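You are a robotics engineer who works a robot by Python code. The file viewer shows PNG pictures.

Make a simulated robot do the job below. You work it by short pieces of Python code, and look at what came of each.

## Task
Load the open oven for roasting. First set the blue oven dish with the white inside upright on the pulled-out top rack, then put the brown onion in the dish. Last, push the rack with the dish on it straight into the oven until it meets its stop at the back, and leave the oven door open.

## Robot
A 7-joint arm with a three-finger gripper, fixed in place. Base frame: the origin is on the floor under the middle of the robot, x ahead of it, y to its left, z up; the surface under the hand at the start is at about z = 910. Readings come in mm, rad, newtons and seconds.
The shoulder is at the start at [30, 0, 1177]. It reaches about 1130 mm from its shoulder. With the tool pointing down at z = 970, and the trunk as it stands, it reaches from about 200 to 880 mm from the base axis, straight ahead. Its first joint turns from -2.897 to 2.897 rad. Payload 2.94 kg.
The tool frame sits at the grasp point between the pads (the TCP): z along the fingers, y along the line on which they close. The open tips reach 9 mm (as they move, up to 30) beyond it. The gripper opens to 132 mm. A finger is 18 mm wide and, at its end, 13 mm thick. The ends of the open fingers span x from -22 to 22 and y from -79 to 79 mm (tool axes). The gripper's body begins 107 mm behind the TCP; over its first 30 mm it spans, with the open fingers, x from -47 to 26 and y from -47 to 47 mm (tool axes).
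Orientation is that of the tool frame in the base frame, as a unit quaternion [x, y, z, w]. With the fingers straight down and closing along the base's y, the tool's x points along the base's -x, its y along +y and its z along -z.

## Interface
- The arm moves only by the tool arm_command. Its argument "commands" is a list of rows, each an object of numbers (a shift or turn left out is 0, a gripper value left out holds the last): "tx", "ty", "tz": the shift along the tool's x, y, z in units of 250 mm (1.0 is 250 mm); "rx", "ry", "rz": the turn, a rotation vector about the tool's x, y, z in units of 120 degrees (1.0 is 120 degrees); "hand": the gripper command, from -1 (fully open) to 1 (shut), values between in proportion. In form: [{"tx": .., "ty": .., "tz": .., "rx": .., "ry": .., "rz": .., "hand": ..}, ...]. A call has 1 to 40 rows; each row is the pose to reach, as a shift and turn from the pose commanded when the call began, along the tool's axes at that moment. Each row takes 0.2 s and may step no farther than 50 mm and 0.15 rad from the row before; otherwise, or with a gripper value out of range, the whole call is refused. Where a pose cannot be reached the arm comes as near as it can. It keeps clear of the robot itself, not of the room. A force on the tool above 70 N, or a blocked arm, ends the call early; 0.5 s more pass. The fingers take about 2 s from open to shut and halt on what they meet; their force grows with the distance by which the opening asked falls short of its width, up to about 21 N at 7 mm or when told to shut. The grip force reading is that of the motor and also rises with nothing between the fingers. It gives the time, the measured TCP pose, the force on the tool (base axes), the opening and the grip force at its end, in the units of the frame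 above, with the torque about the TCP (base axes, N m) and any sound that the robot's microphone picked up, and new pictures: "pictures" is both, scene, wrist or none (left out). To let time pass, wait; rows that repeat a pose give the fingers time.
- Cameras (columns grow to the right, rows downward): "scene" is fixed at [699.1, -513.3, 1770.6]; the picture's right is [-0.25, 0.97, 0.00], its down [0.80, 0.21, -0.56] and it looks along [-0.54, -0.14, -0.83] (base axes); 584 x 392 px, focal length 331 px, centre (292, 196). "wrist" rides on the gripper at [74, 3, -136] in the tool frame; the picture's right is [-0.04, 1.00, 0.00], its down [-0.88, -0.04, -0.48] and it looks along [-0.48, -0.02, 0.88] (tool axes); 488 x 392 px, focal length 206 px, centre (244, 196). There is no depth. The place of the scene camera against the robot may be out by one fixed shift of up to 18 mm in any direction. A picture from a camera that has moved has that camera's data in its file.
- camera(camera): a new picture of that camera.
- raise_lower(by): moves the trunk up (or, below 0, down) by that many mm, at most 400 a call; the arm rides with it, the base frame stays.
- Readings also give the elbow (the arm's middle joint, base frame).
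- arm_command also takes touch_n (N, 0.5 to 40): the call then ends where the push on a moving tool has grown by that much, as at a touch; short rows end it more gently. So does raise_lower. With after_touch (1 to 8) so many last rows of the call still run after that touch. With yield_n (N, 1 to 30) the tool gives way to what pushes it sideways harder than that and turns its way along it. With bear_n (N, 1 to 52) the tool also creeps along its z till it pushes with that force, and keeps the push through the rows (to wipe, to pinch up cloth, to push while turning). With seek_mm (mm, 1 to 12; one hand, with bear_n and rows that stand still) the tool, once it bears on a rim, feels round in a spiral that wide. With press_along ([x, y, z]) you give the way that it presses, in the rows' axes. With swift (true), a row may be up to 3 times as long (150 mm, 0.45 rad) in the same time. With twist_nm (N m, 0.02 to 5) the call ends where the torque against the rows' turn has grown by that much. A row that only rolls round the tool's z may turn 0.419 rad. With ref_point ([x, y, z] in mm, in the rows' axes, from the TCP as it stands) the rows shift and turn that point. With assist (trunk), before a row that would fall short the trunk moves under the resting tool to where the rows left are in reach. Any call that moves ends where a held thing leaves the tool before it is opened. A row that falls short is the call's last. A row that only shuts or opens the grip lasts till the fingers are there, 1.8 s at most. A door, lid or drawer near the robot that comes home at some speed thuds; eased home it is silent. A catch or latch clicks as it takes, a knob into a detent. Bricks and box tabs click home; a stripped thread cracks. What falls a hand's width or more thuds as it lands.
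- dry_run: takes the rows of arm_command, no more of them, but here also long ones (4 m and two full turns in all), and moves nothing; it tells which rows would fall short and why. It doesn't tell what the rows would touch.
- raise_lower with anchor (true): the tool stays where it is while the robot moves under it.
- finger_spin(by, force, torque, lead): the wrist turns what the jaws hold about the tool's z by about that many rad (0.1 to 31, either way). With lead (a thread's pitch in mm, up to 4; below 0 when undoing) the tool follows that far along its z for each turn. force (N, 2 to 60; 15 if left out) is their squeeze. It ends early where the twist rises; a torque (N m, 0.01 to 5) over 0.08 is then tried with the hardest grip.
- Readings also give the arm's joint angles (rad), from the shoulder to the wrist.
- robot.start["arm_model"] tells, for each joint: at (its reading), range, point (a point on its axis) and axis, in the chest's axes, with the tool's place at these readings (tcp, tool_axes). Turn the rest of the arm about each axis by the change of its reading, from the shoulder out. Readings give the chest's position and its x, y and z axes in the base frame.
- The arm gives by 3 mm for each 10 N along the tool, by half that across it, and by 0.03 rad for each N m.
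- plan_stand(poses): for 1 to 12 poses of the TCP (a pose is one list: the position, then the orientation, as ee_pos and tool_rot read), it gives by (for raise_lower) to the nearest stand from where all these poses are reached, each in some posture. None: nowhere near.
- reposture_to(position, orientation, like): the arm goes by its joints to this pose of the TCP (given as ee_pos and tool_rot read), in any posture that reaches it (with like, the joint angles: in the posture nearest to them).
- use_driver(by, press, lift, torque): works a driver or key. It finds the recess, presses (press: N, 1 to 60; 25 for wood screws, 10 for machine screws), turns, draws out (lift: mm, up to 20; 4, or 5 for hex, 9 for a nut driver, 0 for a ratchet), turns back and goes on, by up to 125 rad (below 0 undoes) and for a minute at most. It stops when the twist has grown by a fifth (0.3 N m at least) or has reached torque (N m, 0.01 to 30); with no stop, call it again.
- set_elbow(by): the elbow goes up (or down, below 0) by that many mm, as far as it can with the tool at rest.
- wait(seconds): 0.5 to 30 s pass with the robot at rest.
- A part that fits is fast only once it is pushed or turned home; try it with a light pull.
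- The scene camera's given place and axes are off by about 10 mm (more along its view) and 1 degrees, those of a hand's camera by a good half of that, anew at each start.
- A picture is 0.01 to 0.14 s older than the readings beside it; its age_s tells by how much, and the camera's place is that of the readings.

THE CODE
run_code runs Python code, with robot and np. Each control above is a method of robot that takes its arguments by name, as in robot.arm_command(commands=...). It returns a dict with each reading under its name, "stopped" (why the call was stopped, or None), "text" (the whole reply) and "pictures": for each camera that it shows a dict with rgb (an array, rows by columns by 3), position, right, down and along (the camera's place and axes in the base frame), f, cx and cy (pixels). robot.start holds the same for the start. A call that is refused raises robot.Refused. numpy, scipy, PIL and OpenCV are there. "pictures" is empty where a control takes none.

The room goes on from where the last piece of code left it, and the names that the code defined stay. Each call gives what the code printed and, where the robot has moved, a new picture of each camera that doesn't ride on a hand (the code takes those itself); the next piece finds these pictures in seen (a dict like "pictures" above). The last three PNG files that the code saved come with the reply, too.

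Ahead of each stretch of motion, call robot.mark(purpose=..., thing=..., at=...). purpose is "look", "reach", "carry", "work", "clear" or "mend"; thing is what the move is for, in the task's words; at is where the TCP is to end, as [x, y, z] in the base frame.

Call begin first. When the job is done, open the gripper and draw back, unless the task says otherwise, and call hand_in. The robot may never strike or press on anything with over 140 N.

Request:
begin()

```text
The code runs in /workdir/runs/start0.
clock: 0.0
ee_pos: [-300.6, -516.8, 1206.3]
tool_rot: [0.0, 1.0, 0.001, 0.0]
contact_force: [0.4, 0.5, 0.4]
wrist_torque: [-0.01, -0.03, -0.01]
opening: 132.0
finger_force: 0.0
joint angles: [2.138, 0.241, 0.297, 1.347, 0.0, 1.255, -2.138]
elbow: [-80.5, -174.4, 1566.0]
trunk travel left (down, up): [-241.0, 299.0]
chest position: [-2.1, -3.8, 1176.3]
chest axes: [[1.0, 0.0, 0.0018], [0.0, 1.0, 0.0027], [-0.0018, -0.0027, 1.0]]
at 0 s; pictures: scene
```

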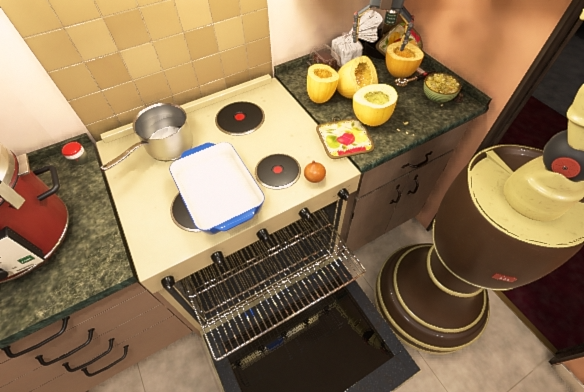

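```python
import json
from PIL import Image
for k,v in robot.start.items():
    if k!='pictures': print(k, v)
print(robot.start['pictures'].keys())
def cam(c):
    r=robot.camera(camera=c); return r['pictures'][c]
def save(p,name,s=2,box=None):
    im=Image.fromarray(np.asarray(p['rgb']).astype(np.uint8))
    if box: im=im.crop(box)
    im=im.resize((int(im.width*s),int(im.height*s)),Image.LANCZOS); im.save(name)
S0=cam('scene'); W0=cam('wrist')
for p in (S0,W0):
    print({k:v for k,v in p.items() if k!='rgb'})
save(S0,'s0.png',3); save(W0,'w0.png',2)
```

```text
stopped None
text clock: 0.0
ee_pos: [-300.6, -516.8, 1206.3]
tool_rot: [0.0, 1.0, 0.001, 0.0]
contact_force: [0.4, 0.5, 0.4]
wrist_torque: [-0.01, -0.03, -0.01]
opening: 132.0
finger_force: 0.0
joint angles: [2.138, 0.241, 0.297, 1.347, 0.0, 1.255, -2.138]
elbow: [-80.5, -174.4, 1566.0]
trunk travel left (down, up): [-241.0, 299.0]
chest position: [-2.1, -3.8, 1176.3]
chest axes: [[1.0, 0.0, 0.0018], [0.0, 1.0, 0.0027], [-0.0018, -0.0027, 1.0]]
clock 0.0
ee_pos [-300.6, -516.8, 1206.3]
tool_rot [0.0, 1.0, 0.001, 0.0]
contact_force [0.4, 0.5, 0.4]
wrist_torque [-0.01, -0.03, -0.01]
opening 132.0
finger_force 0.0
joint angles [2.138, 0.241, 0.297, 1.347, 0.0, 1.255, -2.138]
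elbow [-80.5, -174.4, 1566.0]
trunk travel left (down, up) [-241.0, 299.0]
chest position [-2.1, -3.8, 1176.3]
chest axes [[1.0, 0.0, 0.0018], [0.0, 1.0, 0.0027], [-0.0018, -0.0027, 1.0]]
arm_model {'at': [2.13803, 0.24068, 0.29618, 1.34757, 0.00017, 1.25524, -2.13785], 'range': [[-2.86234, 2.86234], [-1.46608, 2.05949], [-0.45379, 1.65806], [0.03491, 2.56563], [-2.86234, 2.86234], [-2.00713, 2.00713], [-3.00197, 3.00197]], 'point': [[31.8, 2.7, -177.0], [32.2, 3.2, 1.0], [3.9, -41.1, 218.3], [-76.4, -167.2, 389.7], [-150.8, -284.0, 389.0], [-294.4, -509.5, 303.3], [-294.6, -509.8, 233.3]], 'axis': [[-0.0018, -0.0027, -1.0], [0.8434, -0.5372, -0.0001], [0.8434, -0.5372, -0.0001], [0.8434, -0.5372, -0.0001], [-0.5116, -0.8031, -0.3053], [0.8434, -0.5373, 0.0], [-0.0028, -0.0045, -1.0]], 'slides': [False, False, False, False, False, False, False], 'tcp': [-295.1, -510.7, 35.3], 'tool_axes': [[-1.0, 0.0001, 0.0028], [0.0001, 1.0, -0.0045], [-0.0028, -0.0045, -1.0]]}
dict_keys(['scene', 'wrist'])
{'position': array([ 699.1, -513.3, 1770.6]), 'right': array([-0.2546,  0.967 ,  0.    ]), 'down': array([ 0.803 ,  0.2114, -0.5572]), 'along': array([-0.5389, -0.1419, -0.8304]), 'f': 330.7, 'cx': 292.0, 'cy': 196.0, 'age_s': 0.096}
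{'position': array([-373.5, -514.5, 1342.6]), 'right': array([4.200e-02, 9.992e-01, 4.000e-04]), 'down': array([ 0.8783, -0.0372,  0.4767]), 'along': array([ 0.4764, -0.0196, -0.879 ]), 'f': 205.6, 'cx': 244.0, 'cy': 196.0, 'age_s': 0.097}
at 0 s; pictures: s0.png, w0.png
```

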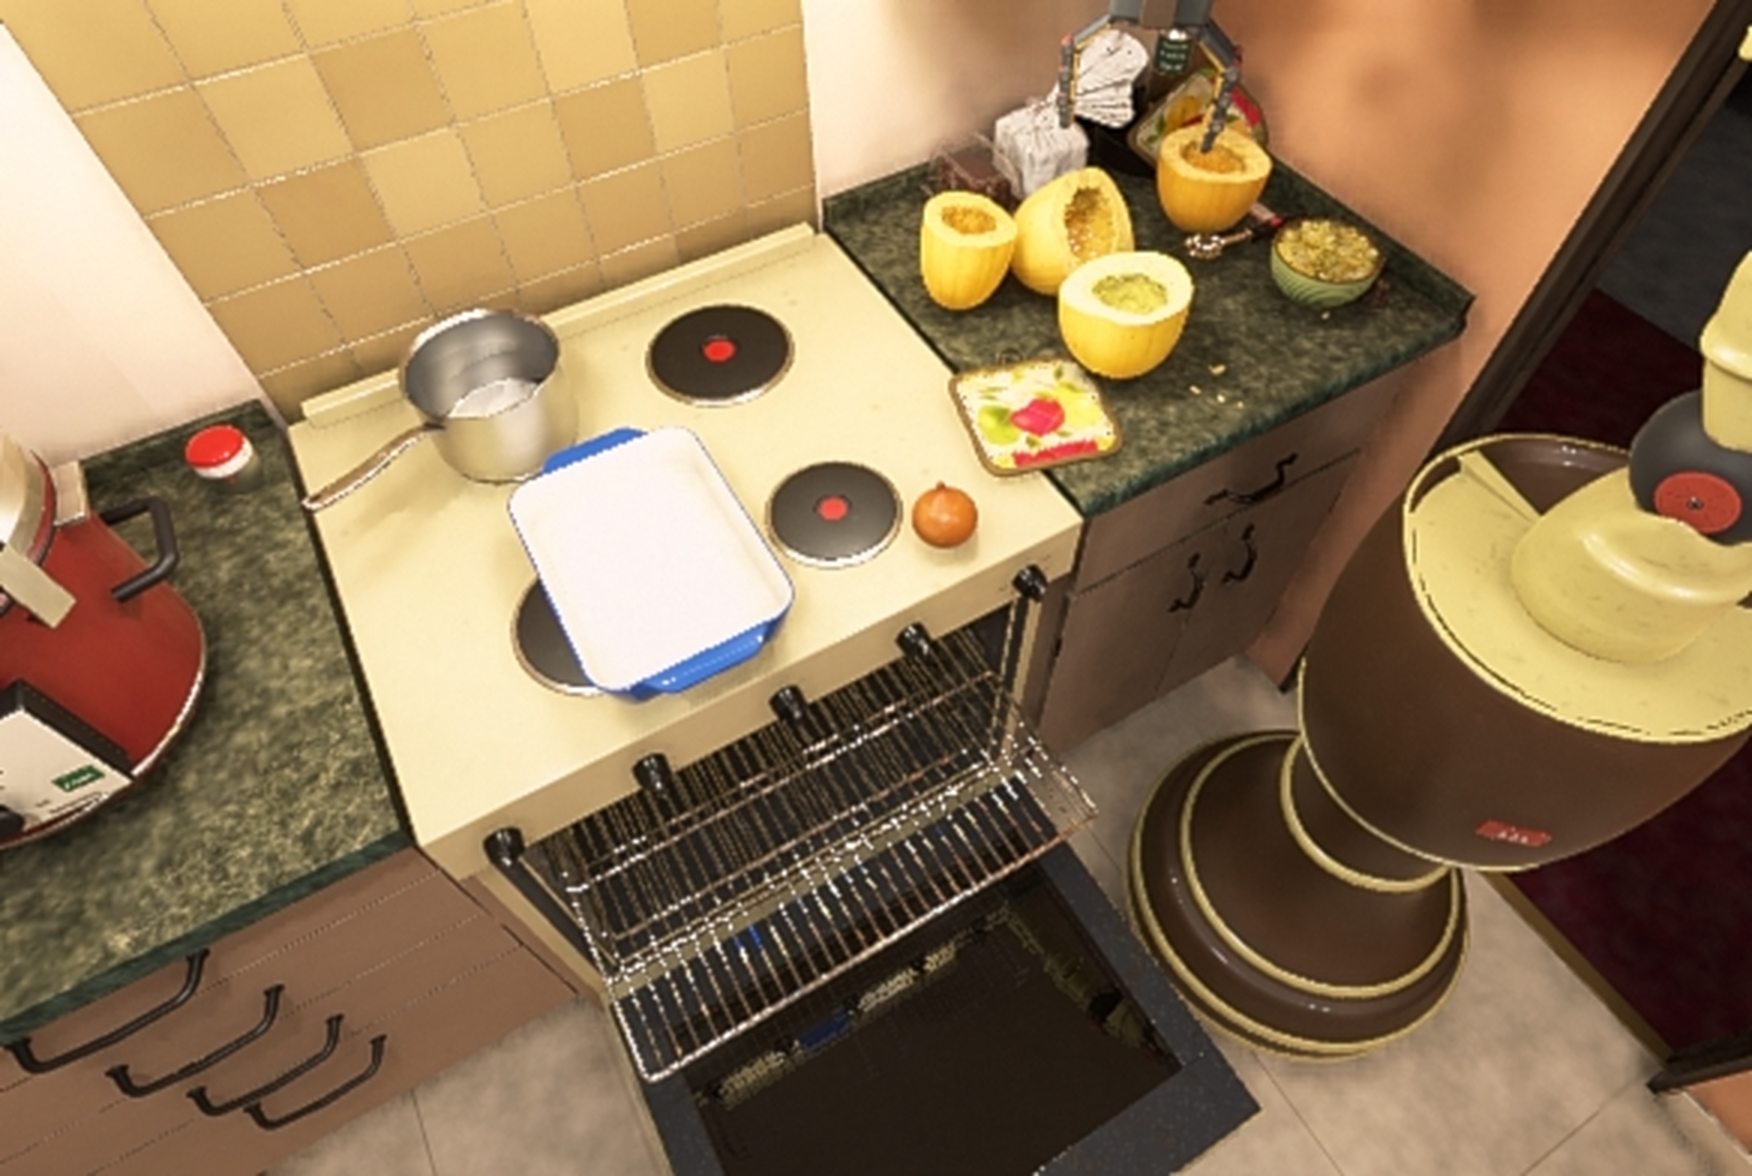

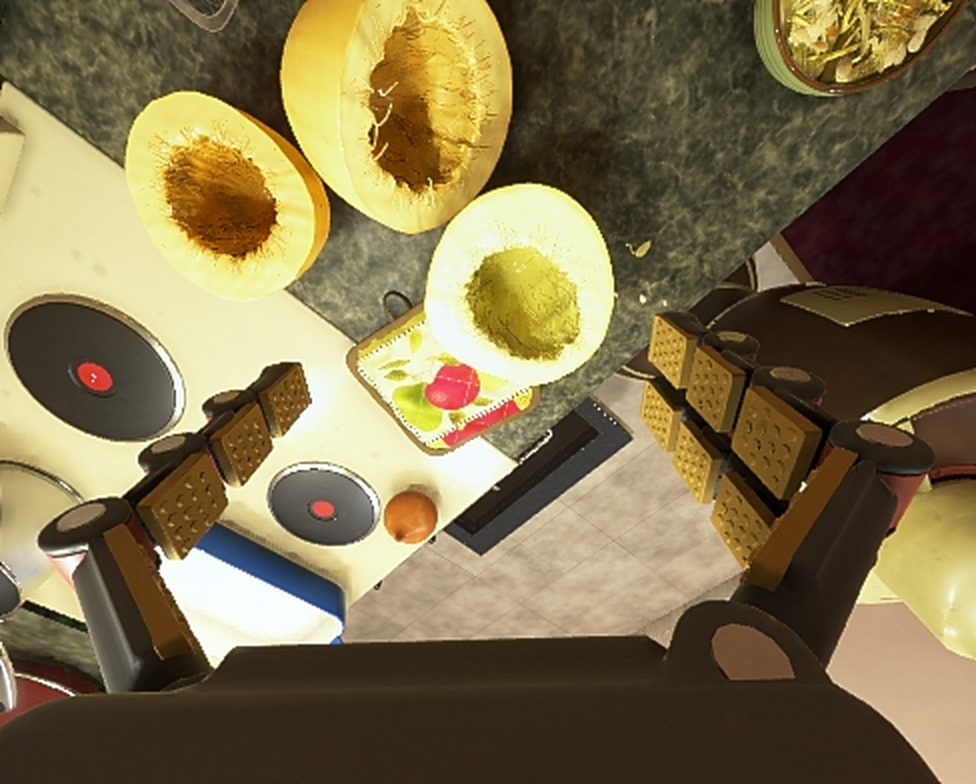

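```python
np.set_printoptions(precision=1,suppress=True)
def ray(p,u,v):
    d=np.array(p['along'])+np.array(p['right'])*(u-p['cx'])/p['f']+np.array(p['down'])*(v-p['cy'])/p['f']
    return np.array(p['position'],float), d/np.linalg.norm(d)
def onz(p,u,v,z):
    o,d=ray(p,u,v); return o+d*(z-o[2])/d[2]
def proj(p,X):
    d=np.array(X,float)-p['position']; z=d@p['along']
    return np.array([p['cx']+p['f']*(d@p['right'])/z, p['cy']+p['f']*(d@p['down'])/z])
def tri(obs):
    A=np.zeros((3,3));b=np.zeros(3)
    for p,u,v in obs:
        o,d=ray(p,u,v);M=np.eye(3)-np.outer(d,d);A+=M;b+=M@o
    X=np.linalg.solve(A,b)
    res=[np.linalg.norm(np.cross(X-ray(p,u,v)[0],ray(p,u,v)[1])) for p,u,v in obs]
    return X,np.array(res)
print('onion',tri([(S0,945/3,516/3),(W0,411/2,516/2)]))
print('plate FR',tri([(S0,832/3,509/3),(W0,323/2,509/2)]))
print('plate BR',tri([(S0,718/3,350/3),(W0,95/2,377/2)]))
print('corner FR',tri([(S0,1083/3,519/3),(W0,516/2,463/2)]))
save(S0,'a.png',8,(150,125,290,245))
save(S0,'b.png',6,(150,175,400,392))
save(W0,'c.png',5,(60,190,330,340))
```

```text
onion (array([  39.4, -623.2,  927.4]), array([13.9, 13.9]))
plate FR (array([  41. , -750.7,  905.3]), array([15.4, 15.4]))
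plate BR (array([-176.3, -963. ,  905.2]), array([18.6, 18.6]))
corner FR (array([ -17.7, -477.1,  894.1]), array([13.8, 13.8]))
at 0 s; pictures: a.png, b.png, c.png
```

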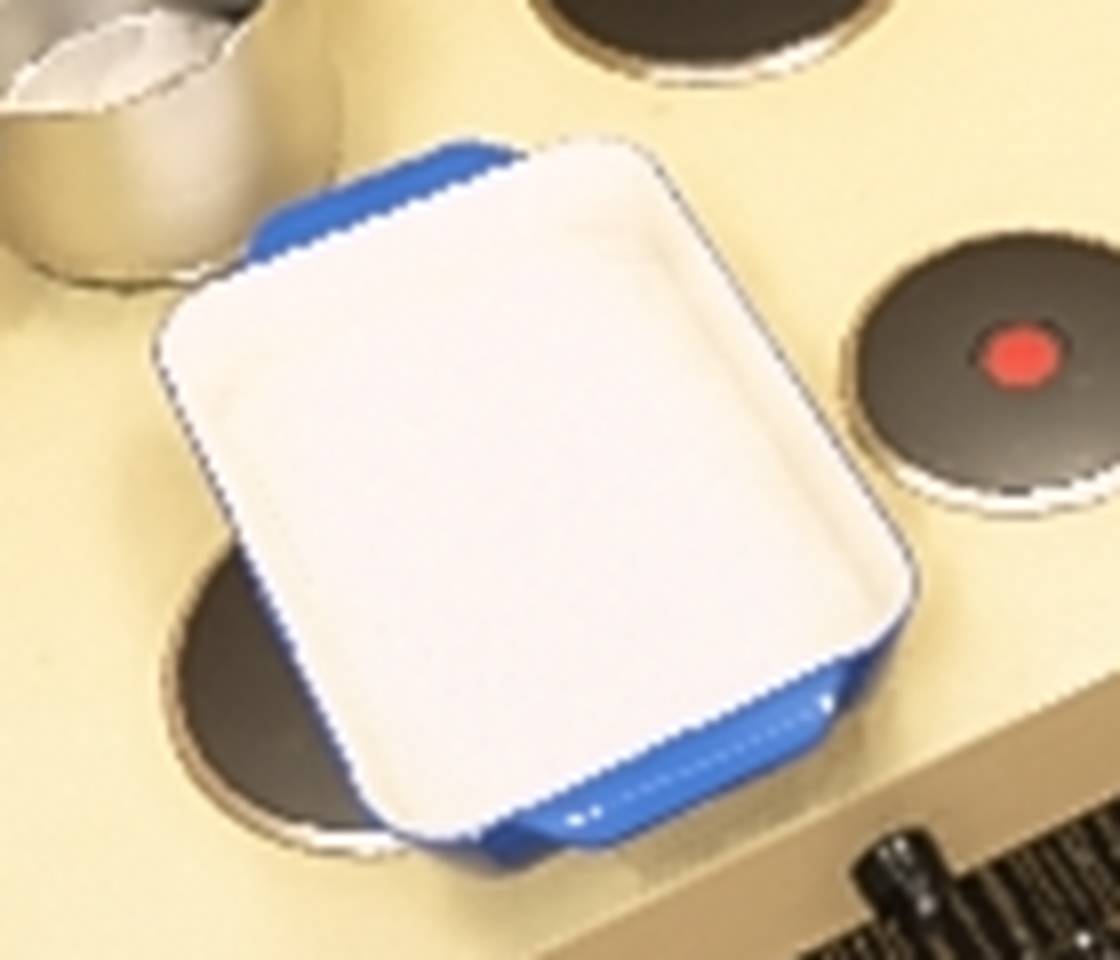

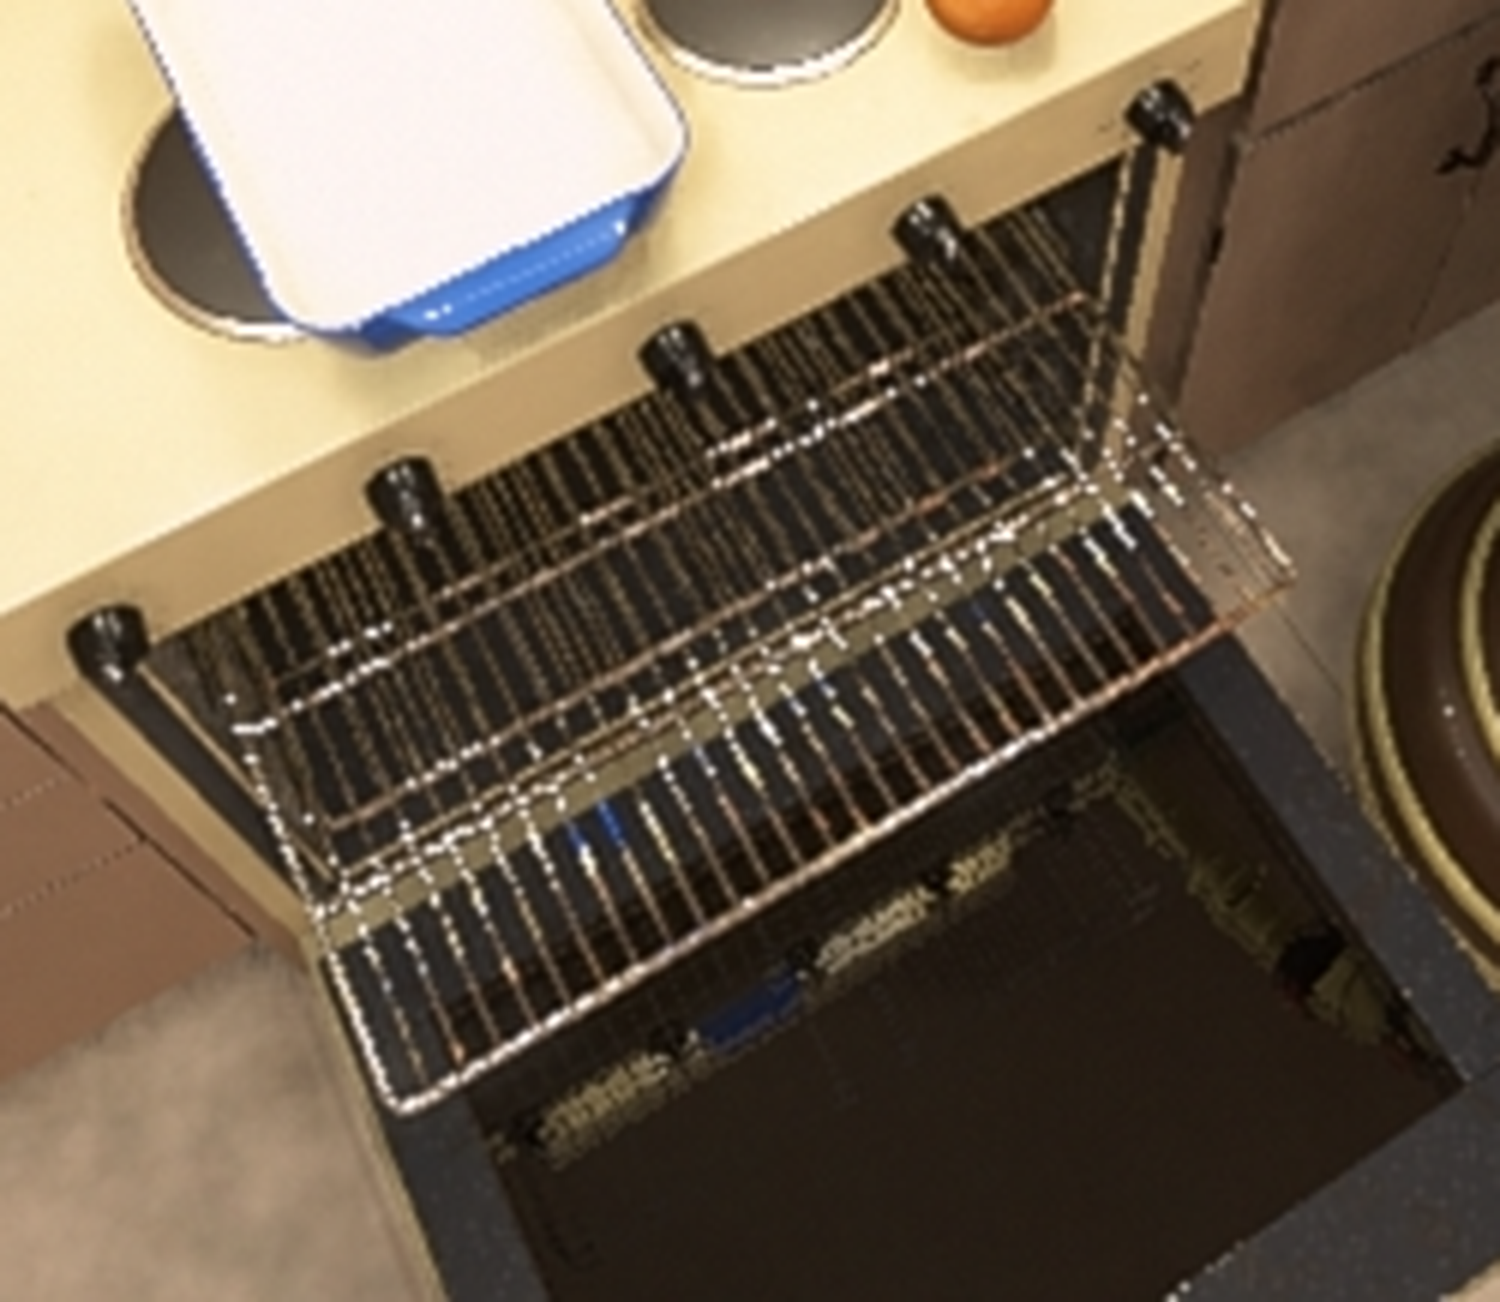

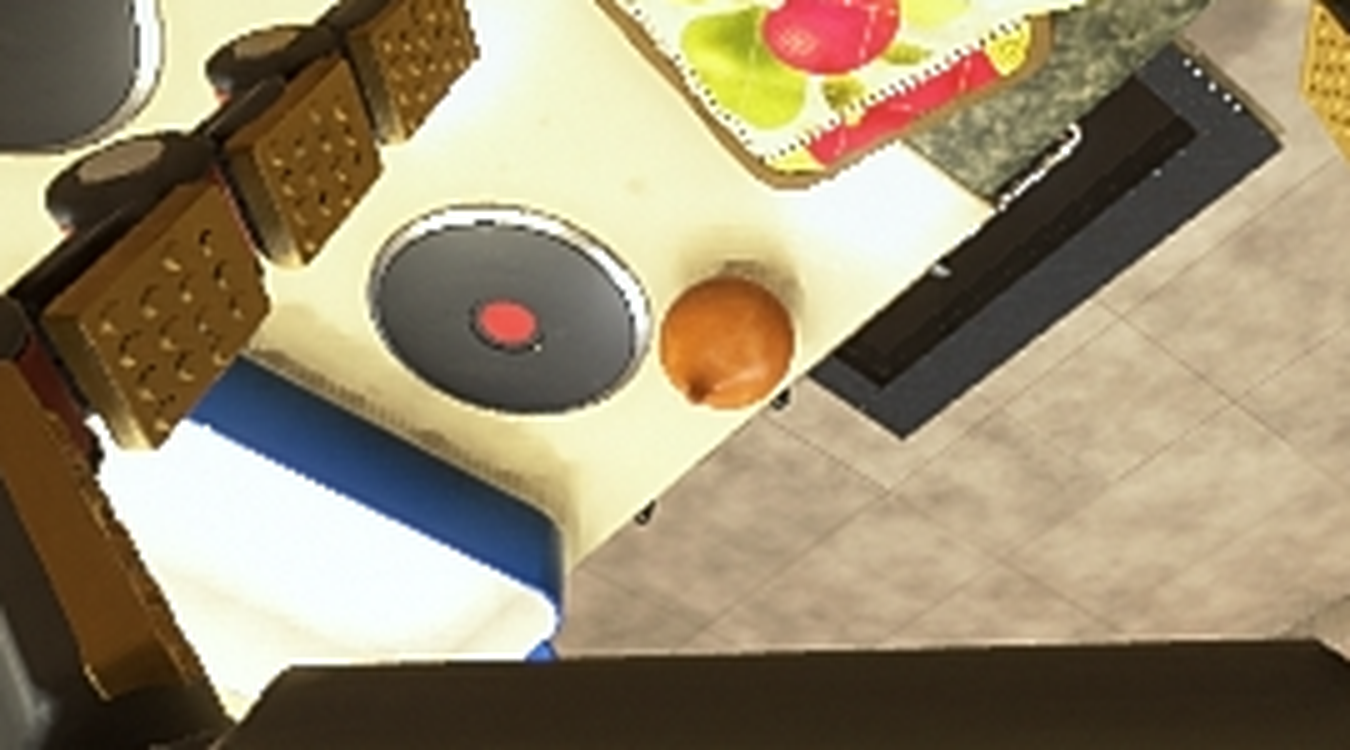

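```python
for n,s,w,z in [('onion',(945/3,516/3),(411/2,516/2),940),('FR',(832/3,509/3),(323/2,509/2),915),('BR',(718/3,350/3),(95/2,377/2),915),('cornerFR',(1083/3,519/3),(516/2,463/2),910),('cornerBR',(825/3,232/3),(5/2,82/2),910)]:
    print(n,onz(S0,*s,z),onz(W0,*w,z))
A=onz(S0,1083/3,519/3,910);B=onz(S0,418/3,845/3,910);C=onz(S0,825/3,232/3,910);D=onz(S0,288/3,428/3,910)
print(A,B,C,D,np.linalg.norm(A-B),np.linalg.norm(A-C),np.linalg.norm(C-D),np.linalg.norm(B-D))
print(np.degrees(np.arctan2(*(B-A)[[1,0]])),np.degrees(np.arctan2(*(A-C)[[1,0]])),np.degrees(np.arctan2(*(B-D)[[1,0]])))
def ca(x,y): return (150+x/8,125+y/8)
def cb(x,y): return (150+x/6,175+y/6)
def cc(x,y): return (60+x/5,190+y/5)
for z in (960,975):
    P=[onz(S0,*ca(*q),z) for q in [(135,310),(625,115),(940,605),(395,865)]]
    print(z,P,[np.linalg.norm(P[i]-P[(i+1)%4]) for i in range(4)])
for z in (600,650,700,750):
    a=onz(S0,*cb(395,1115),z);b=onz(S0,*cb(1300,580),z)
    print('rack',z,a,b,np.linalg.norm(a-b))
print('rack corner',tri([(S0,*cb(1298,580)),(W0,*cc(1078,130))]))
print('door corner',tri([(S0,1260/3,1108/3),(W0,*cc(1283,145))]))
print('tips',proj(S0,[-300.6,-516.8-72,1197]),proj(S0,[-300.6,-516.8+72,1197]))
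save(S0,'a.png',8,(330,0,440,70))
```

```text
onion [  52.6 -607.9  940. ] [  28.  -633.8  940. ]
FR [  55.2 -732.8  915. ] [  34.5 -762.4  915. ]
BR [-149.4 -939.   915. ] [-180.8 -978.6  915. ]
cornerFR [  -5.2 -464.2  910. ] [ -30.9 -491.7  910. ]
cornerBR [-412.  -878.4  910. ] [-455.6 -921.4  910. ]
[  -5.2 -464.2  910. ] [ 510.7 -984.4  910. ] [-412.  -878.4  910. ] [   97.7 -1383.9   910. ] 732.6384254002529 580.5452109125509 717.8194343599641 574.6313352362911
-45.23410095692745 45.51738758450638 44.045072151350986
960 [array([  155. , -1065.2,   960. ]), array([   7.4, -915.7,  960. ]), array([ 207., -717.,  960.]), array([ 356.5, -866.4,  960. ])] [np.float64(210.1443530792226), np.float64(281.740698656251), np.float64(211.36028931602272), np.float64(282.9895977903172)]
975 [array([  165.1, -1055. ,   975. ]), array([  20.2, -908.3,  975. ]), array([ 216.1, -713.2,  975. ]), array([ 362.8, -859.9,  975. ])] [np.float64(206.25567149004377), np.float64(276.52714020591316), np.float64(207.4491070562888), np.float64(277.7529286972321)]
rack 600 [ 614.6 -787.2  600. ] [ 194.8 -360.8  600. ] 598.3294936547636
rack 650 [ 618.2 -775.5  650. ] [ 216.4 -367.3  650. ] 572.7729630869026
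rack 700 [ 621.8 -763.8  700. ] [ 237.9 -373.8  700. ] 547.2164325190415
rack 750 [ 625.4 -752.1  750. ] [ 259.4 -380.3  750. ] 521.6599019511804
rack corner (array([ 172.6, -372.1,  544.3]), array([17.2, 17.2]))
door corner (array([408.1, -63.7, 250.5]), array([14.5, 14.5]))
tips [350.5  35.1] [397.5  41.8]
at 0 s; pictures: a.png
```

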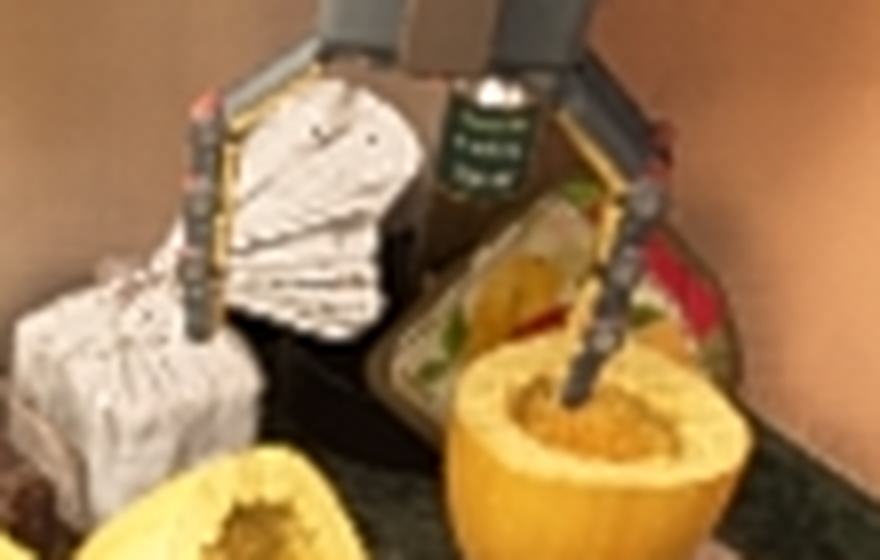

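```python
import cv2
from scipy.spatial.transform import Rotation as Rot, Slerp
from scipy.optimize import least_squares
def avgcam(c,n=6):
    ps=[cam(c) for _ in range(n)]
    p=dict(ps[-1]); p['rgb']=np.mean([np.asarray(q['rgb'],float) for q in ps],0); return p
S0=avgcam('scene',8); W0=avgcam('wrist',4)
def redspots(p):
    a=np.asarray(p['rgb'],float); m=((a[...,0]>180)&(a[...,1]<120)&(a[...,2]<120)).astype(np.uint8)
    n,l,st,ce=cv2.connectedComponentsWithStats(m)
    return [(np.round(ce[i]+0.5,2).tolist(),int(st[i,4])) for i in range(1,n) if st[i,4]>15]
print(redspots(S0));print(redspots(W0))
from PIL import ImageDraw
def grid(p,name,s,box,pts=(),lines=(),gamma=1.0,step=10):
    a=np.clip(np.asarray(p['rgb'],float)/255,0,1)**gamma*255
    im=Image.fromarray(a.astype(np.uint8)).crop(box); im=im.resize((int(im.width*s),int(im.height*s)),Image.BICUBIC)
    d=ImageDraw.Draw(im)
    for x in range((box[0]//step+1)*step,box[2],step):
        d.line([((x-box[0])*s,0),((x-box[0])*s,8)],fill=(0,255,255)); d.text(((x-box[0])*s+2,8),str(x),fill=(255,0,255))
    for y in range((box[1]//step+1)*step,box[3],step):
        d.line([(0,(y-box[1])*s),(8,(y-box[1])*s)],fill=(0,255,255)); d.text((10,(y-box[1])*s-5),str(y),fill=(255,0,255))
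    for q in pts:
        x,y=(q[0]-box[0])*s,(q[1]-box[1])*s; d.ellipse([x-3,y-3,x+3,y+3],outline=(0,255,0))
    for L in lines:
        d.line([((q[0]-box[0])*s,(q[1]-box[1])*s) for q in L],fill=(0,255,0))
    im.save(name)
grid(S0,'a.png',9,(155,130,280,245),gamma=6)
grid(S0,'b.png',6,(260,40,500,200))
grid(W0,'c.png',3,(0,0,488,330))
```

```text
[([434.61, 10.93], 53), ([515.49, 13.3], 192), ([487.04, 54.29], 24), ([239.71, 116.97], 43), ([346.83, 139.07], 133), ([71.63, 148.79], 192), ([352.53, 151.12], 109), ([277.86, 169.75], 44), ([317.85, 176.04], 65)]
[([147.24, 78.88], 69), ([47.51, 188.42], 150), ([227.02, 193.6], 407), ([241.49, 211.42], 239), ([161.74, 254.48], 58), ([205.8, 255.52], 115), ([200.55, 264.82], 22)]
at 0 s; pictures: a.png, b.png, c.png
```

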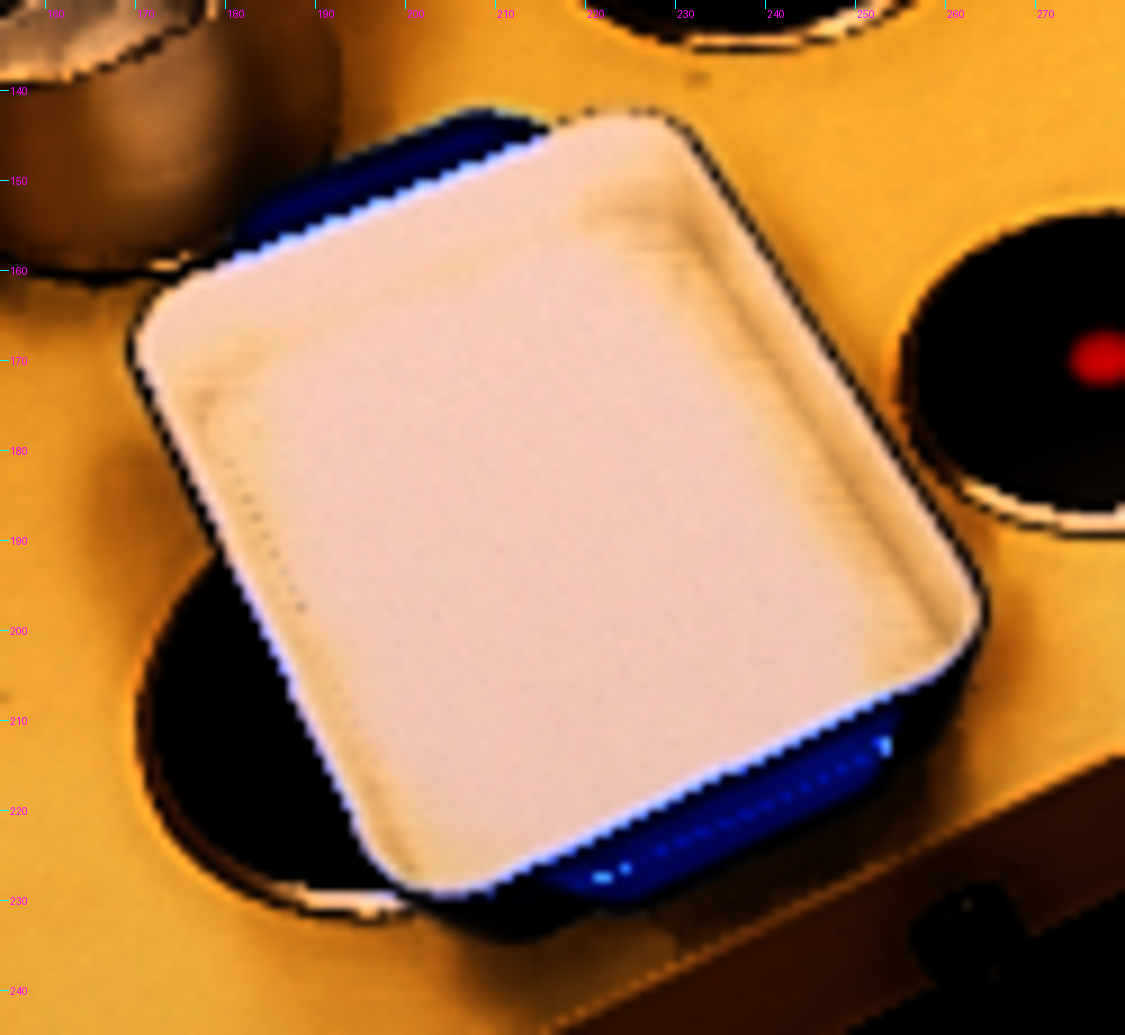

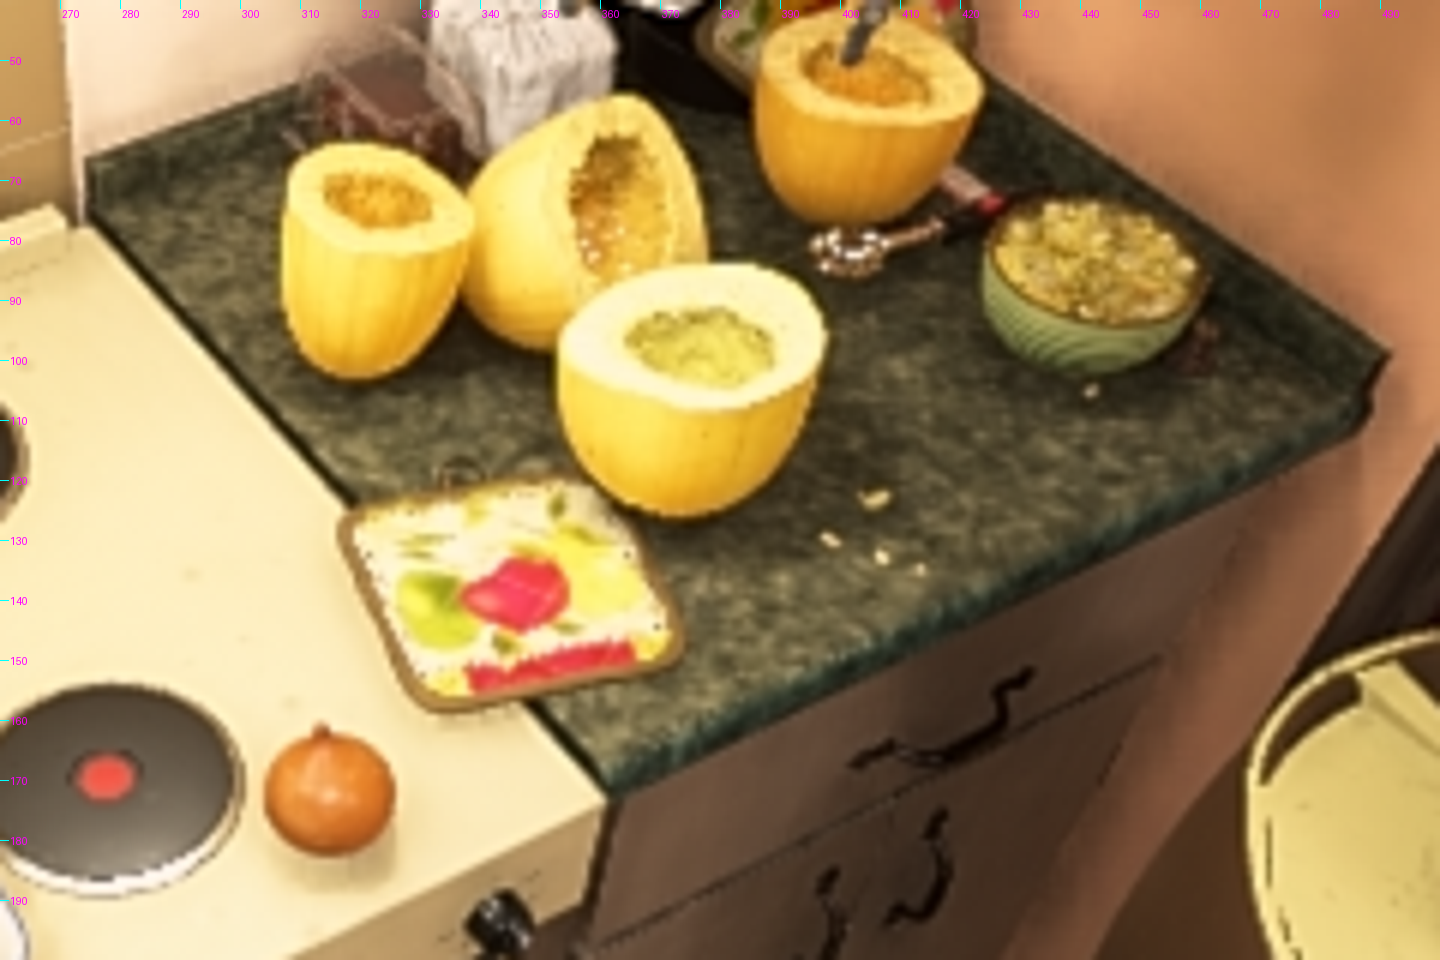

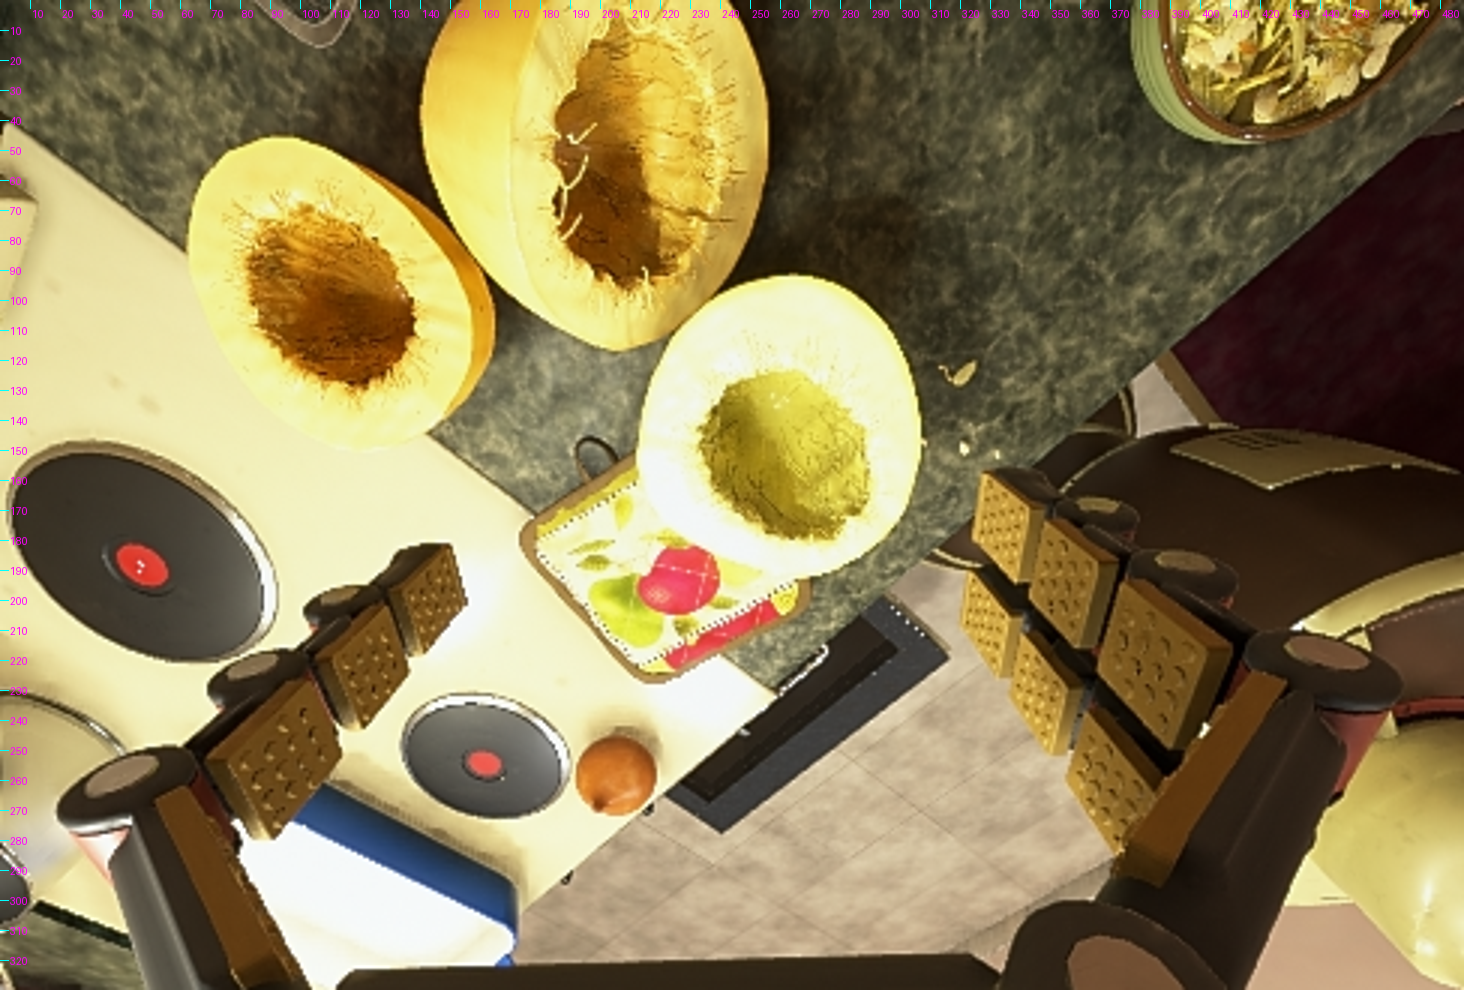

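```python
def corr(p,e):
    M=np.array([p['right'],p['down'],p['along']]).T
    U,_,Vt=np.linalg.svd(M);M=U@Vt
    M2=M@Rot.from_rotvec(e[3:6]).as_matrix()
    q=dict(p);q['position']=np.array(p['position'])+M@e[:3];q['right'],q['down'],q['along']=M2.T
    return q
IM={'S':S0,'W0':W0}
OBS={
 'FR':{'S':(277.7,169.6),'W0':(161.7,254.5)},
 'BR':{'S':(239.7,117.0),'W0':(47.5,188.4)},
 'cFR':{'S':(361.0,173.0),'W0':(259.3,231.7)},
 'cBR':{'S':(274.8,77.7),'W0':(2.0,40.5)},
 'seed1':{'S':(405.8,122.8),'W0':(320.7,124.7)},
 'seed2':{'S':(407.0,132.7),'W0':(321.5,149.3)},
 'seed3':{'S':(413.5,134.8),'W0':(332.5,151.5)},
 'onion':{'S':(315.0,172.2),'W0':(205.5,258.4)},
 'otip':{'S':(313.5,161.0),'W0':(199.0,270.2)},
 'door':{'S':(420.0,369.3),'W0':(316.6,219.0)},
 'rackR':{'S':(366.0,271.8),'W0':(275.6,216.0)},
}
KNOWN=[('S',(355.0,42.3),[-300.6,-516.8-73,1197.3]),('S',(401.6,50.2),[-300.6+15,-516.8+73,1197.3])]
PLANE=['cFR','cBR','seed1','seed2','seed3']
SAMEZ=[('FR','BR')]
def bundle(verbose=True):
    names=list(OBS)
    X0=[tri([(IM[k],*uv) for k,uv in OBS[n].items()])[0] for n in names]
    def res(x):
        es,ew,zp=x[:6],x[6:12],x[12]; P=dict(zip(names,x[13:].reshape(-1,3)))
        C={k:corr(p,es if k[0]=='S' else ew) for k,p in IM.items()}
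        r=[]
        for n in names:
            for k,uv in OBS[n].items(): r+=list((proj(C[k],P[n])-uv)/0.5)
        for k,uv,X in KNOWN: r+=list((proj(C[k],X)-uv)/1.0)
        for n in PLANE: r.append((P[n][2]-zp)/2)
        for a,b in SAMEZ: r.append((P[a][2]-P[b][2])/1)
        r.append((zp-910)/4)
        r+=list(es[:3]/[12,12,16])+list(es[3:]/0.014)+list(ew[:3]/4)+list(ew[3:]/0.008)
        return np.array(r)
    s=least_squares(res,np.r_[np.zeros(12),910,np.ravel(X0)],x_scale=np.r_[[1]*3,[1e-3]*3,[1]*3,[1e-3]*3,np.ones(1+3*len(names))],loss='soft_l1',f_scale=2)
    x=s.x
    P=dict(zip(names,x[13:].reshape(-1,3)))
    if verbose:
        print('cost',s.cost,'es',x[:3],np.degrees(x[3:6]),'ew',x[6:9],np.degrees(x[9:12]),'z',x[12])
        for n in names: print(n,P[n],ntz(P[n]),{k:np.round(proj(corr(IM[k],x[:6] if k[0]=='S' else x[6:12]),P[n])-uv,1).tolist() for k,uv in OBS[n].items()})
        for k,uv,X in KNOWN: print('known',proj(corr(IM[k],x[:6] if k[0]=='S' else x[6:12]),X)-uv)
    return x[:6],x[6:12],P
TH=np.radians(45)
N=np.array([np.cos(TH),np.sin(TH),0]);T=np.array([np.sin(TH),-np.cos(TH),0]);Z=np.array([0,0,1.])
def ntz(X): return np.array([np.dot(X,N),np.dot(X,T),X[2]])
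def xyz(n,t,z): return n*N+t*T+z*Z
es,ew,P=bundle()
S=corr(S0,es);W=corr(W0,ew)
for uv in [(361,173),(418/3,845/3),(274.8,77.7),(288/3,428/3)]: print('hob',ntz(onz(S,*uv,910)))
for z in (950,960,970,980):
    print(z,'S right rim',ntz(onz(S,233.5,147.5,z)),ntz(onz(S,261.5,190,z)),'W',ntz(onz(W,*cc(215,425),z)),ntz(onz(W,*cc(520,588),z)))
for z in (910,918):
    print(z,'W bottom',ntz(onz(W,*cc(245,357),z)),ntz(onz(W,*cc(520,498),z)))
print([ntz(onz(S,*ca(*q),965)) for q in [(135,310),(625,115),(940,605),(395,865)]])
for z in (540,560,580,600):
    print('rack',z,ntz(onz(S,*cb(395,1115),z)),ntz(onz(S,*cb(1300,580),z)))
```

```text
cost 8.965173662255882 es [  4.2  -3.5 -12.4] [ 0.8 -1.5  0.7] ew [ 2.6 -0.4  1.2] [-0.2 -0.3 -0. ] z 910.3341478191095
FR [  36.4 -762.7  915.9] [-513.5  565.   915.9] {'S': [0.0, 0.1], 'W0': [-0.1, -0.0]}
BR [-179.5 -979.3  915.8] [-819.4  565.5  915.8] {'S': [-0.0, -0.1], 'W0': [0.0, 0.0]}
cFR [ -24.8 -488.6  907.3] [-363.   327.9  907.3] {'S': [0.2, -0.4], 'W0': [-0.1, 0.3]}
cBR [-455.3 -922.   909.4] [-973.9  330.   909.4] {'S': [-0.1, -0.6], 'W0': [0.1, 0.1]}
seed1 [-294.4 -363.5  911.6] [-465.2   48.9  911.6] {'S': [-0.3, 0.3], 'W0': [0.1, -0.1]}
seed2 [-244.  -355.1  911.4] [-423.6   78.5  911.4] {'S': [-0.1, 0.3], 'W0': [0.1, -0.1]}
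seed3 [-238.3 -331.4  911.6] [-402.8   65.8  911.6] {'S': [-0.0, 0.3], 'W0': [-0.0, -0.1]}
onion [  34.3 -635.1  937.7] [-424.8  473.4  937.7] {'S': [-0.0, -0.0], 'W0': [0.0, -0.0]}
otip [  27.4 -642.7  983.4] [-435.1  473.8  983.4] {'S': [0.0, 0.0], 'W0': [-0.0, 0.0]}
door [399.6 -95.  266.8] [215.3 349.7 266.8] {'S': [0.4, -0.0], 'W0': [-0.8, 0.0]}
rackR [ 167.  -392.5  556.2] [-159.4  395.7  556.2] {'S': [-0.2, -0.0], 'W0': [0.3, -0.0]}
known [ 0.  -0.2]
known [0.5 0.3]
hob [-360.4  331.2  910. ]
hob [-367.2 1080.4  910. ]
hob [-969.4  331.9  910. ]
hob [-980.8 1077.4  910. ]
950 S right rim [-653.1  659.7  950. ] [-442.8  658.7  950. ] W [-600.9  704.2  950. ] [-398.6  715.7  950. ]
960 S right rim [-643.6  662.1  960. ] [-435.8  661.1  960. ] W [-601.6  688.7  960. ] [-404.4  699.9  960. ]
970 S right rim [-634.1  664.4  970. ] [-428.8  663.4  970. ] W [-602.2  673.2  970. ] [-410.2  684.1  970. ]
980 S right rim [-624.7  666.8  980. ] [-421.9  665.8  980. ] W [-602.8  657.8  980. ] [-416.   668.3  980. ]
910 W bottom [-610.2  699.3  910. ] [-425.6  698.1  910. ]
918 W bottom [-610.5  688.2  918. ] [-429.3  687.   918. ]
[array([-687.4,  880.2,  965. ]), array([-683.3,  663.5,  965. ]), array([-388.1,  664.6,  965. ]), array([-389.4,  880.5,  965. ])]
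rack 540 [-166.4 1022.5  540. ] [-162.   386.4  540. ]
rack 560 [-161.5 1019.9  560. ] [-157.2  394.   560. ]
rack 580 [-156.6 1017.2  580. ] [-152.4  401.5  580. ]
rack 600 [-151.7 1014.5  600. ] [-147.6  409.1  600. ]
at 0 s; pictures: none, as the robot has not moved
```

```python
AM=robot.start['arm_model']
CH=np.array(robot.start['chest axes']).T; CP=np.array(robot.start['chest position'])
def fk(q,dz=0):
    R=np.eye(3);t=np.zeros(3);pts=[]
    for i in range(7):
        p=np.array(AM['point'][i]);a=np.array(AM['axis'][i]);a=a/np.linalg.norm(a)
        pts.append(R@p+t)
        Ri=Rot.from_rotvec(a*(q[i]-AM['at'][i])).as_matrix()
        t=t+R@(p-Ri@p);R=R@Ri
    pts.append(R@np.array(AM['tcp'])+t)
    Rt=R@np.array(AM['tool_axes']).T
    return (CH@np.array(pts).T).T+CP+[0,0,dz],CH@Rt
LO,HI=np.array(AM['range']).T
def ik(p,R,q0,dz=0):
    q0=np.clip(q0,LO+1e-3,HI-1e-3)
    def r(q):
        pts,Rt=fk(q,dz); return np.r_[pts[-1]-p,300*Rot.from_matrix(Rt@R.T).as_rotvec(),1.0*(q-q0)]
    s=least_squares(r,q0,bounds=(LO,HI)); return s.x,np.linalg.norm(s.fun[:6])
print(fk(AM['at']))
def frame(zv,yv):
    z=np.array(zv,float);z/=np.linalg.norm(z);y=np.array(yv,float);y=y-z*(y@z);y/=np.linalg.norm(y)
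    return np.array([np.cross(y,z),y,z]).T
def tilt(d,deg): return -Z*np.cos(np.radians(deg))+np.array(d)*np.sin(np.radians(deg))
class St: pass
st=St(); st.p=np.array(robot.start['ee_pos']); st.R=Rot.from_quat(robot.start['tool_rot']).as_matrix(); st.h=-1; st.last=robot.start
def row(p,R,h=None):
    d=st.R.T@(np.array(p)-st.p)/250; rv=Rot.from_matrix(st.R.T@R).as_rotvec()/np.radians(120)
    r=dict(zip(['tx','ty','tz','rx','ry','rz'],[float(v) for v in np.r_[d,rv]]))
    if h is not None: r['hand']=float(h)
    return r
def hand(mm): return float(np.clip(1-2*mm/132,-1,1))
def pose(p,R): return [float(v) for v in np.r_[p,Rot.from_matrix(R).as_quat()]]
Rg=frame(tilt(T,15),-T); Rp=frame(tilt(-N,15),N)
tests={'pre':(xyz(-530,640,1075),Rg),'grasp':(xyz(-530,675,945),Rg),'mid':(xyz(-180,700,1000),Rp),'place':(xyz(-190,705,595),Rp),
 'onion':(xyz(-425,473,945),frame(-Z,N)),'drop':(xyz(-260,705,610),frame(tilt(-N,15),N)),
 'push0':(xyz(-130,705,570),frame(tilt(-N,55),T)),'push1':(xyz(-410,705,570),frame(tilt(-N,55),T))}
for dz in (0,-120,-235):
    q=np.array(AM['at'])
    for k,(p,R) in tests.items():
        q,e=ik(p,R,q,dz); pts,_=fk(q,dz)
        print(dz,k,round(e,1),np.round(q,2).tolist(),'elbow',ntz(pts[3]),'wrist',ntz(pts[5]))
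print(robot.plan_stand(poses=[pose(*v) for v in tests.values()])['text'])
print(robot.dry_run(commands=[row(*tests[k]) for k in ('pre','grasp','mid','place')])['text'])
```

```text
(array([[  30. ,   -0.6,  999.4],
       [  30.1,   -0.6, 1177.4],
       [   1.4,  -45.5, 1394.5],
       [ -79.2, -172.1, 1565.4],
       [-153.6, -288.9, 1564.3],
       [-297. , -514.1, 1477.7],
       [-297.1, -514.2, 1407.7],
       [-297.3, -514.6, 1209.7]]), array([[-1.,  0., -0.],
       [ 0.,  1., -0.],
       [ 0., -0., -1.]]))
0 pre 0.0 [1.57, 0.8, 0.21, 0.87, 0.21, 1.09, -2.44] elbow [-242.3  283.8 1417.9] wrist [-530.1  570.6 1333.9]
0 grasp 0.0 [1.54, 0.99, 0.23, 0.79, 0.22, 0.96, -2.44] elbow [-260.9  320.3 1339.2] wrist [-530.1  605.6 1203.9]
0 mid 0.0 [0.98, 0.52, 0.5, 1.13, -0.32, 0.96, -0.01] elbow [ -40.8  339.6 1452.4] wrist [-110.6  700.  1258.9]
0 place 0.0 [0.99, 1.24, 0.52, 0.75, -0.45, 0.62, 0.17] elbow [ -65.   435.9 1164.8] wrist [-120.6  705.   853.9]
0 onion 0.0 [1.56, 0.45, 0.53, 1.35, 0.0, 0.81, -0.78] elbow [-194.8  239.9 1467.6] wrist [-425.  473. 1213.]
0 drop 0.0 [1.09, 1.26, 0.48, 0.73, -0.43, 0.64, 0.04] elbow [-105.2  428.9 1166.7] wrist [-190.6  705.   868.9]
0 push0 0.0 [0.69, 1.64, 0.65, 0.06, -1.05, 1.22, 2.29] elbow [ 57.2 383.5 983.9] wrist [ 89.6 705.  723.7]
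0 push1 0.0 [1.09, 1.81, 0.39, 0.08, -1.23, 0.98, 2.07] elbow [-89.6 378.7 959.3] wrist [-190.4  705.   723.7]
-120 pre 0.0 [1.57, 0.81, 0.08, 0.74, 0.19, 1.33, -2.39] elbow [-236.4  277.9 1318.1] wrist [-530.   570.6 1333.9]
-120 grasp 0.0 [1.54, 0.91, 0.16, 0.75, 0.2, 1.14, -2.39] elbow [-248.5  307.2 1265.7] wrist [-530.1  605.6 1203.9]
-120 mid 0.0 [0.98, 0.46, 0.37, 1.13, -0.28, 1.15, -0.08] elbow [ -35.   309.6 1377.3] wrist [-110.6  700.  1258.9]
-120 place 0.0 [0.99, 0.97, 0.56, 0.95, -0.43, 0.66, 0.13] elbow [ -62.2  422.5 1152.2] wrist [-120.6  705.   853.9]
-120 onion 0.0 [1.56, 0.33, 0.47, 1.33, 0.0, 1.02, -0.78] elbow [-163.1  207.8 1395.3] wrist [-425.  473. 1213.]
-120 drop 0.0 [1.09, 0.98, 0.55, 0.89, -0.4, 0.69, 0.01] elbow [-100.5  413.5 1150.1] wrist [-190.6  705.   868.9]
-120 push0 0.0 [0.69, 1.16, 0.91, 0.35, -1.07, 1.19, 2.35] elbow [  59.   401.7 1005.1] wrist [ 89.6 705.  723.7]
-120 push1 0.0 [1.09, 1.27, 0.79, 0.29, -1.27, 0.96, 2.16] elbow [-94.8 395.5 982.9] wrist [-190.4  705.   723.7]
-235 pre 3.6 [1.57, 1.1, -0.18, 0.29, 0.19, 1.74, -2.31] elbow [-264.3  305.6 1146. ] wrist [-526.9  567.4 1332.2]
-235 grasp 0.0 [1.54, 0.94, 0.05, 0.59, 0.18, 1.38, -2.34] elbow [-246.8  305.3 1163. ] wrist [-530.1  605.7 1203.9]
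-235 mid 0.0 [0.98, 0.46, 0.25, 1.03, -0.26, 1.36, -0.14] elbow [ -31.9  293.4 1285.2] wrist [-110.6  700.  1258.9]
-235 place 0.0 [0.99, 0.76, 0.55, 1.06, -0.38, 0.75, 0.07] elbow [ -56.4  394.4 1121.5] wrist [-120.6  705.   853.9]
-235 onion 0.0 [1.56, 0.28, 0.38, 1.24, 0.0, 1.24, -0.78] elbow [-141.3  185.7 1308.7] wrist [-425.  473. 1213.]
-235 drop 0.0 [1.09, 0.77, 0.57, 0.98, -0.36, 0.79, -0.05] elbow [ -92.2  386.6 1116.1] wrist [-190.6  705.   868.9]
-235 push0 0.0 [0.69, 0.84, 0.98, 0.56, -1.06, 1.2, 2.32] elbow [ 58.1 392.5 994.8] wrist [ 89.6 705.  723.7]
-235 push1 0.0 [1.09, 0.94, 0.9, 0.48, -1.26, 0.97, 2.13] elbow [-93.  389.6 975. ] wrist [-190.4  705.   723.7]
by: -100.0
every row is in reach
at 0 s; pictures: scene
```

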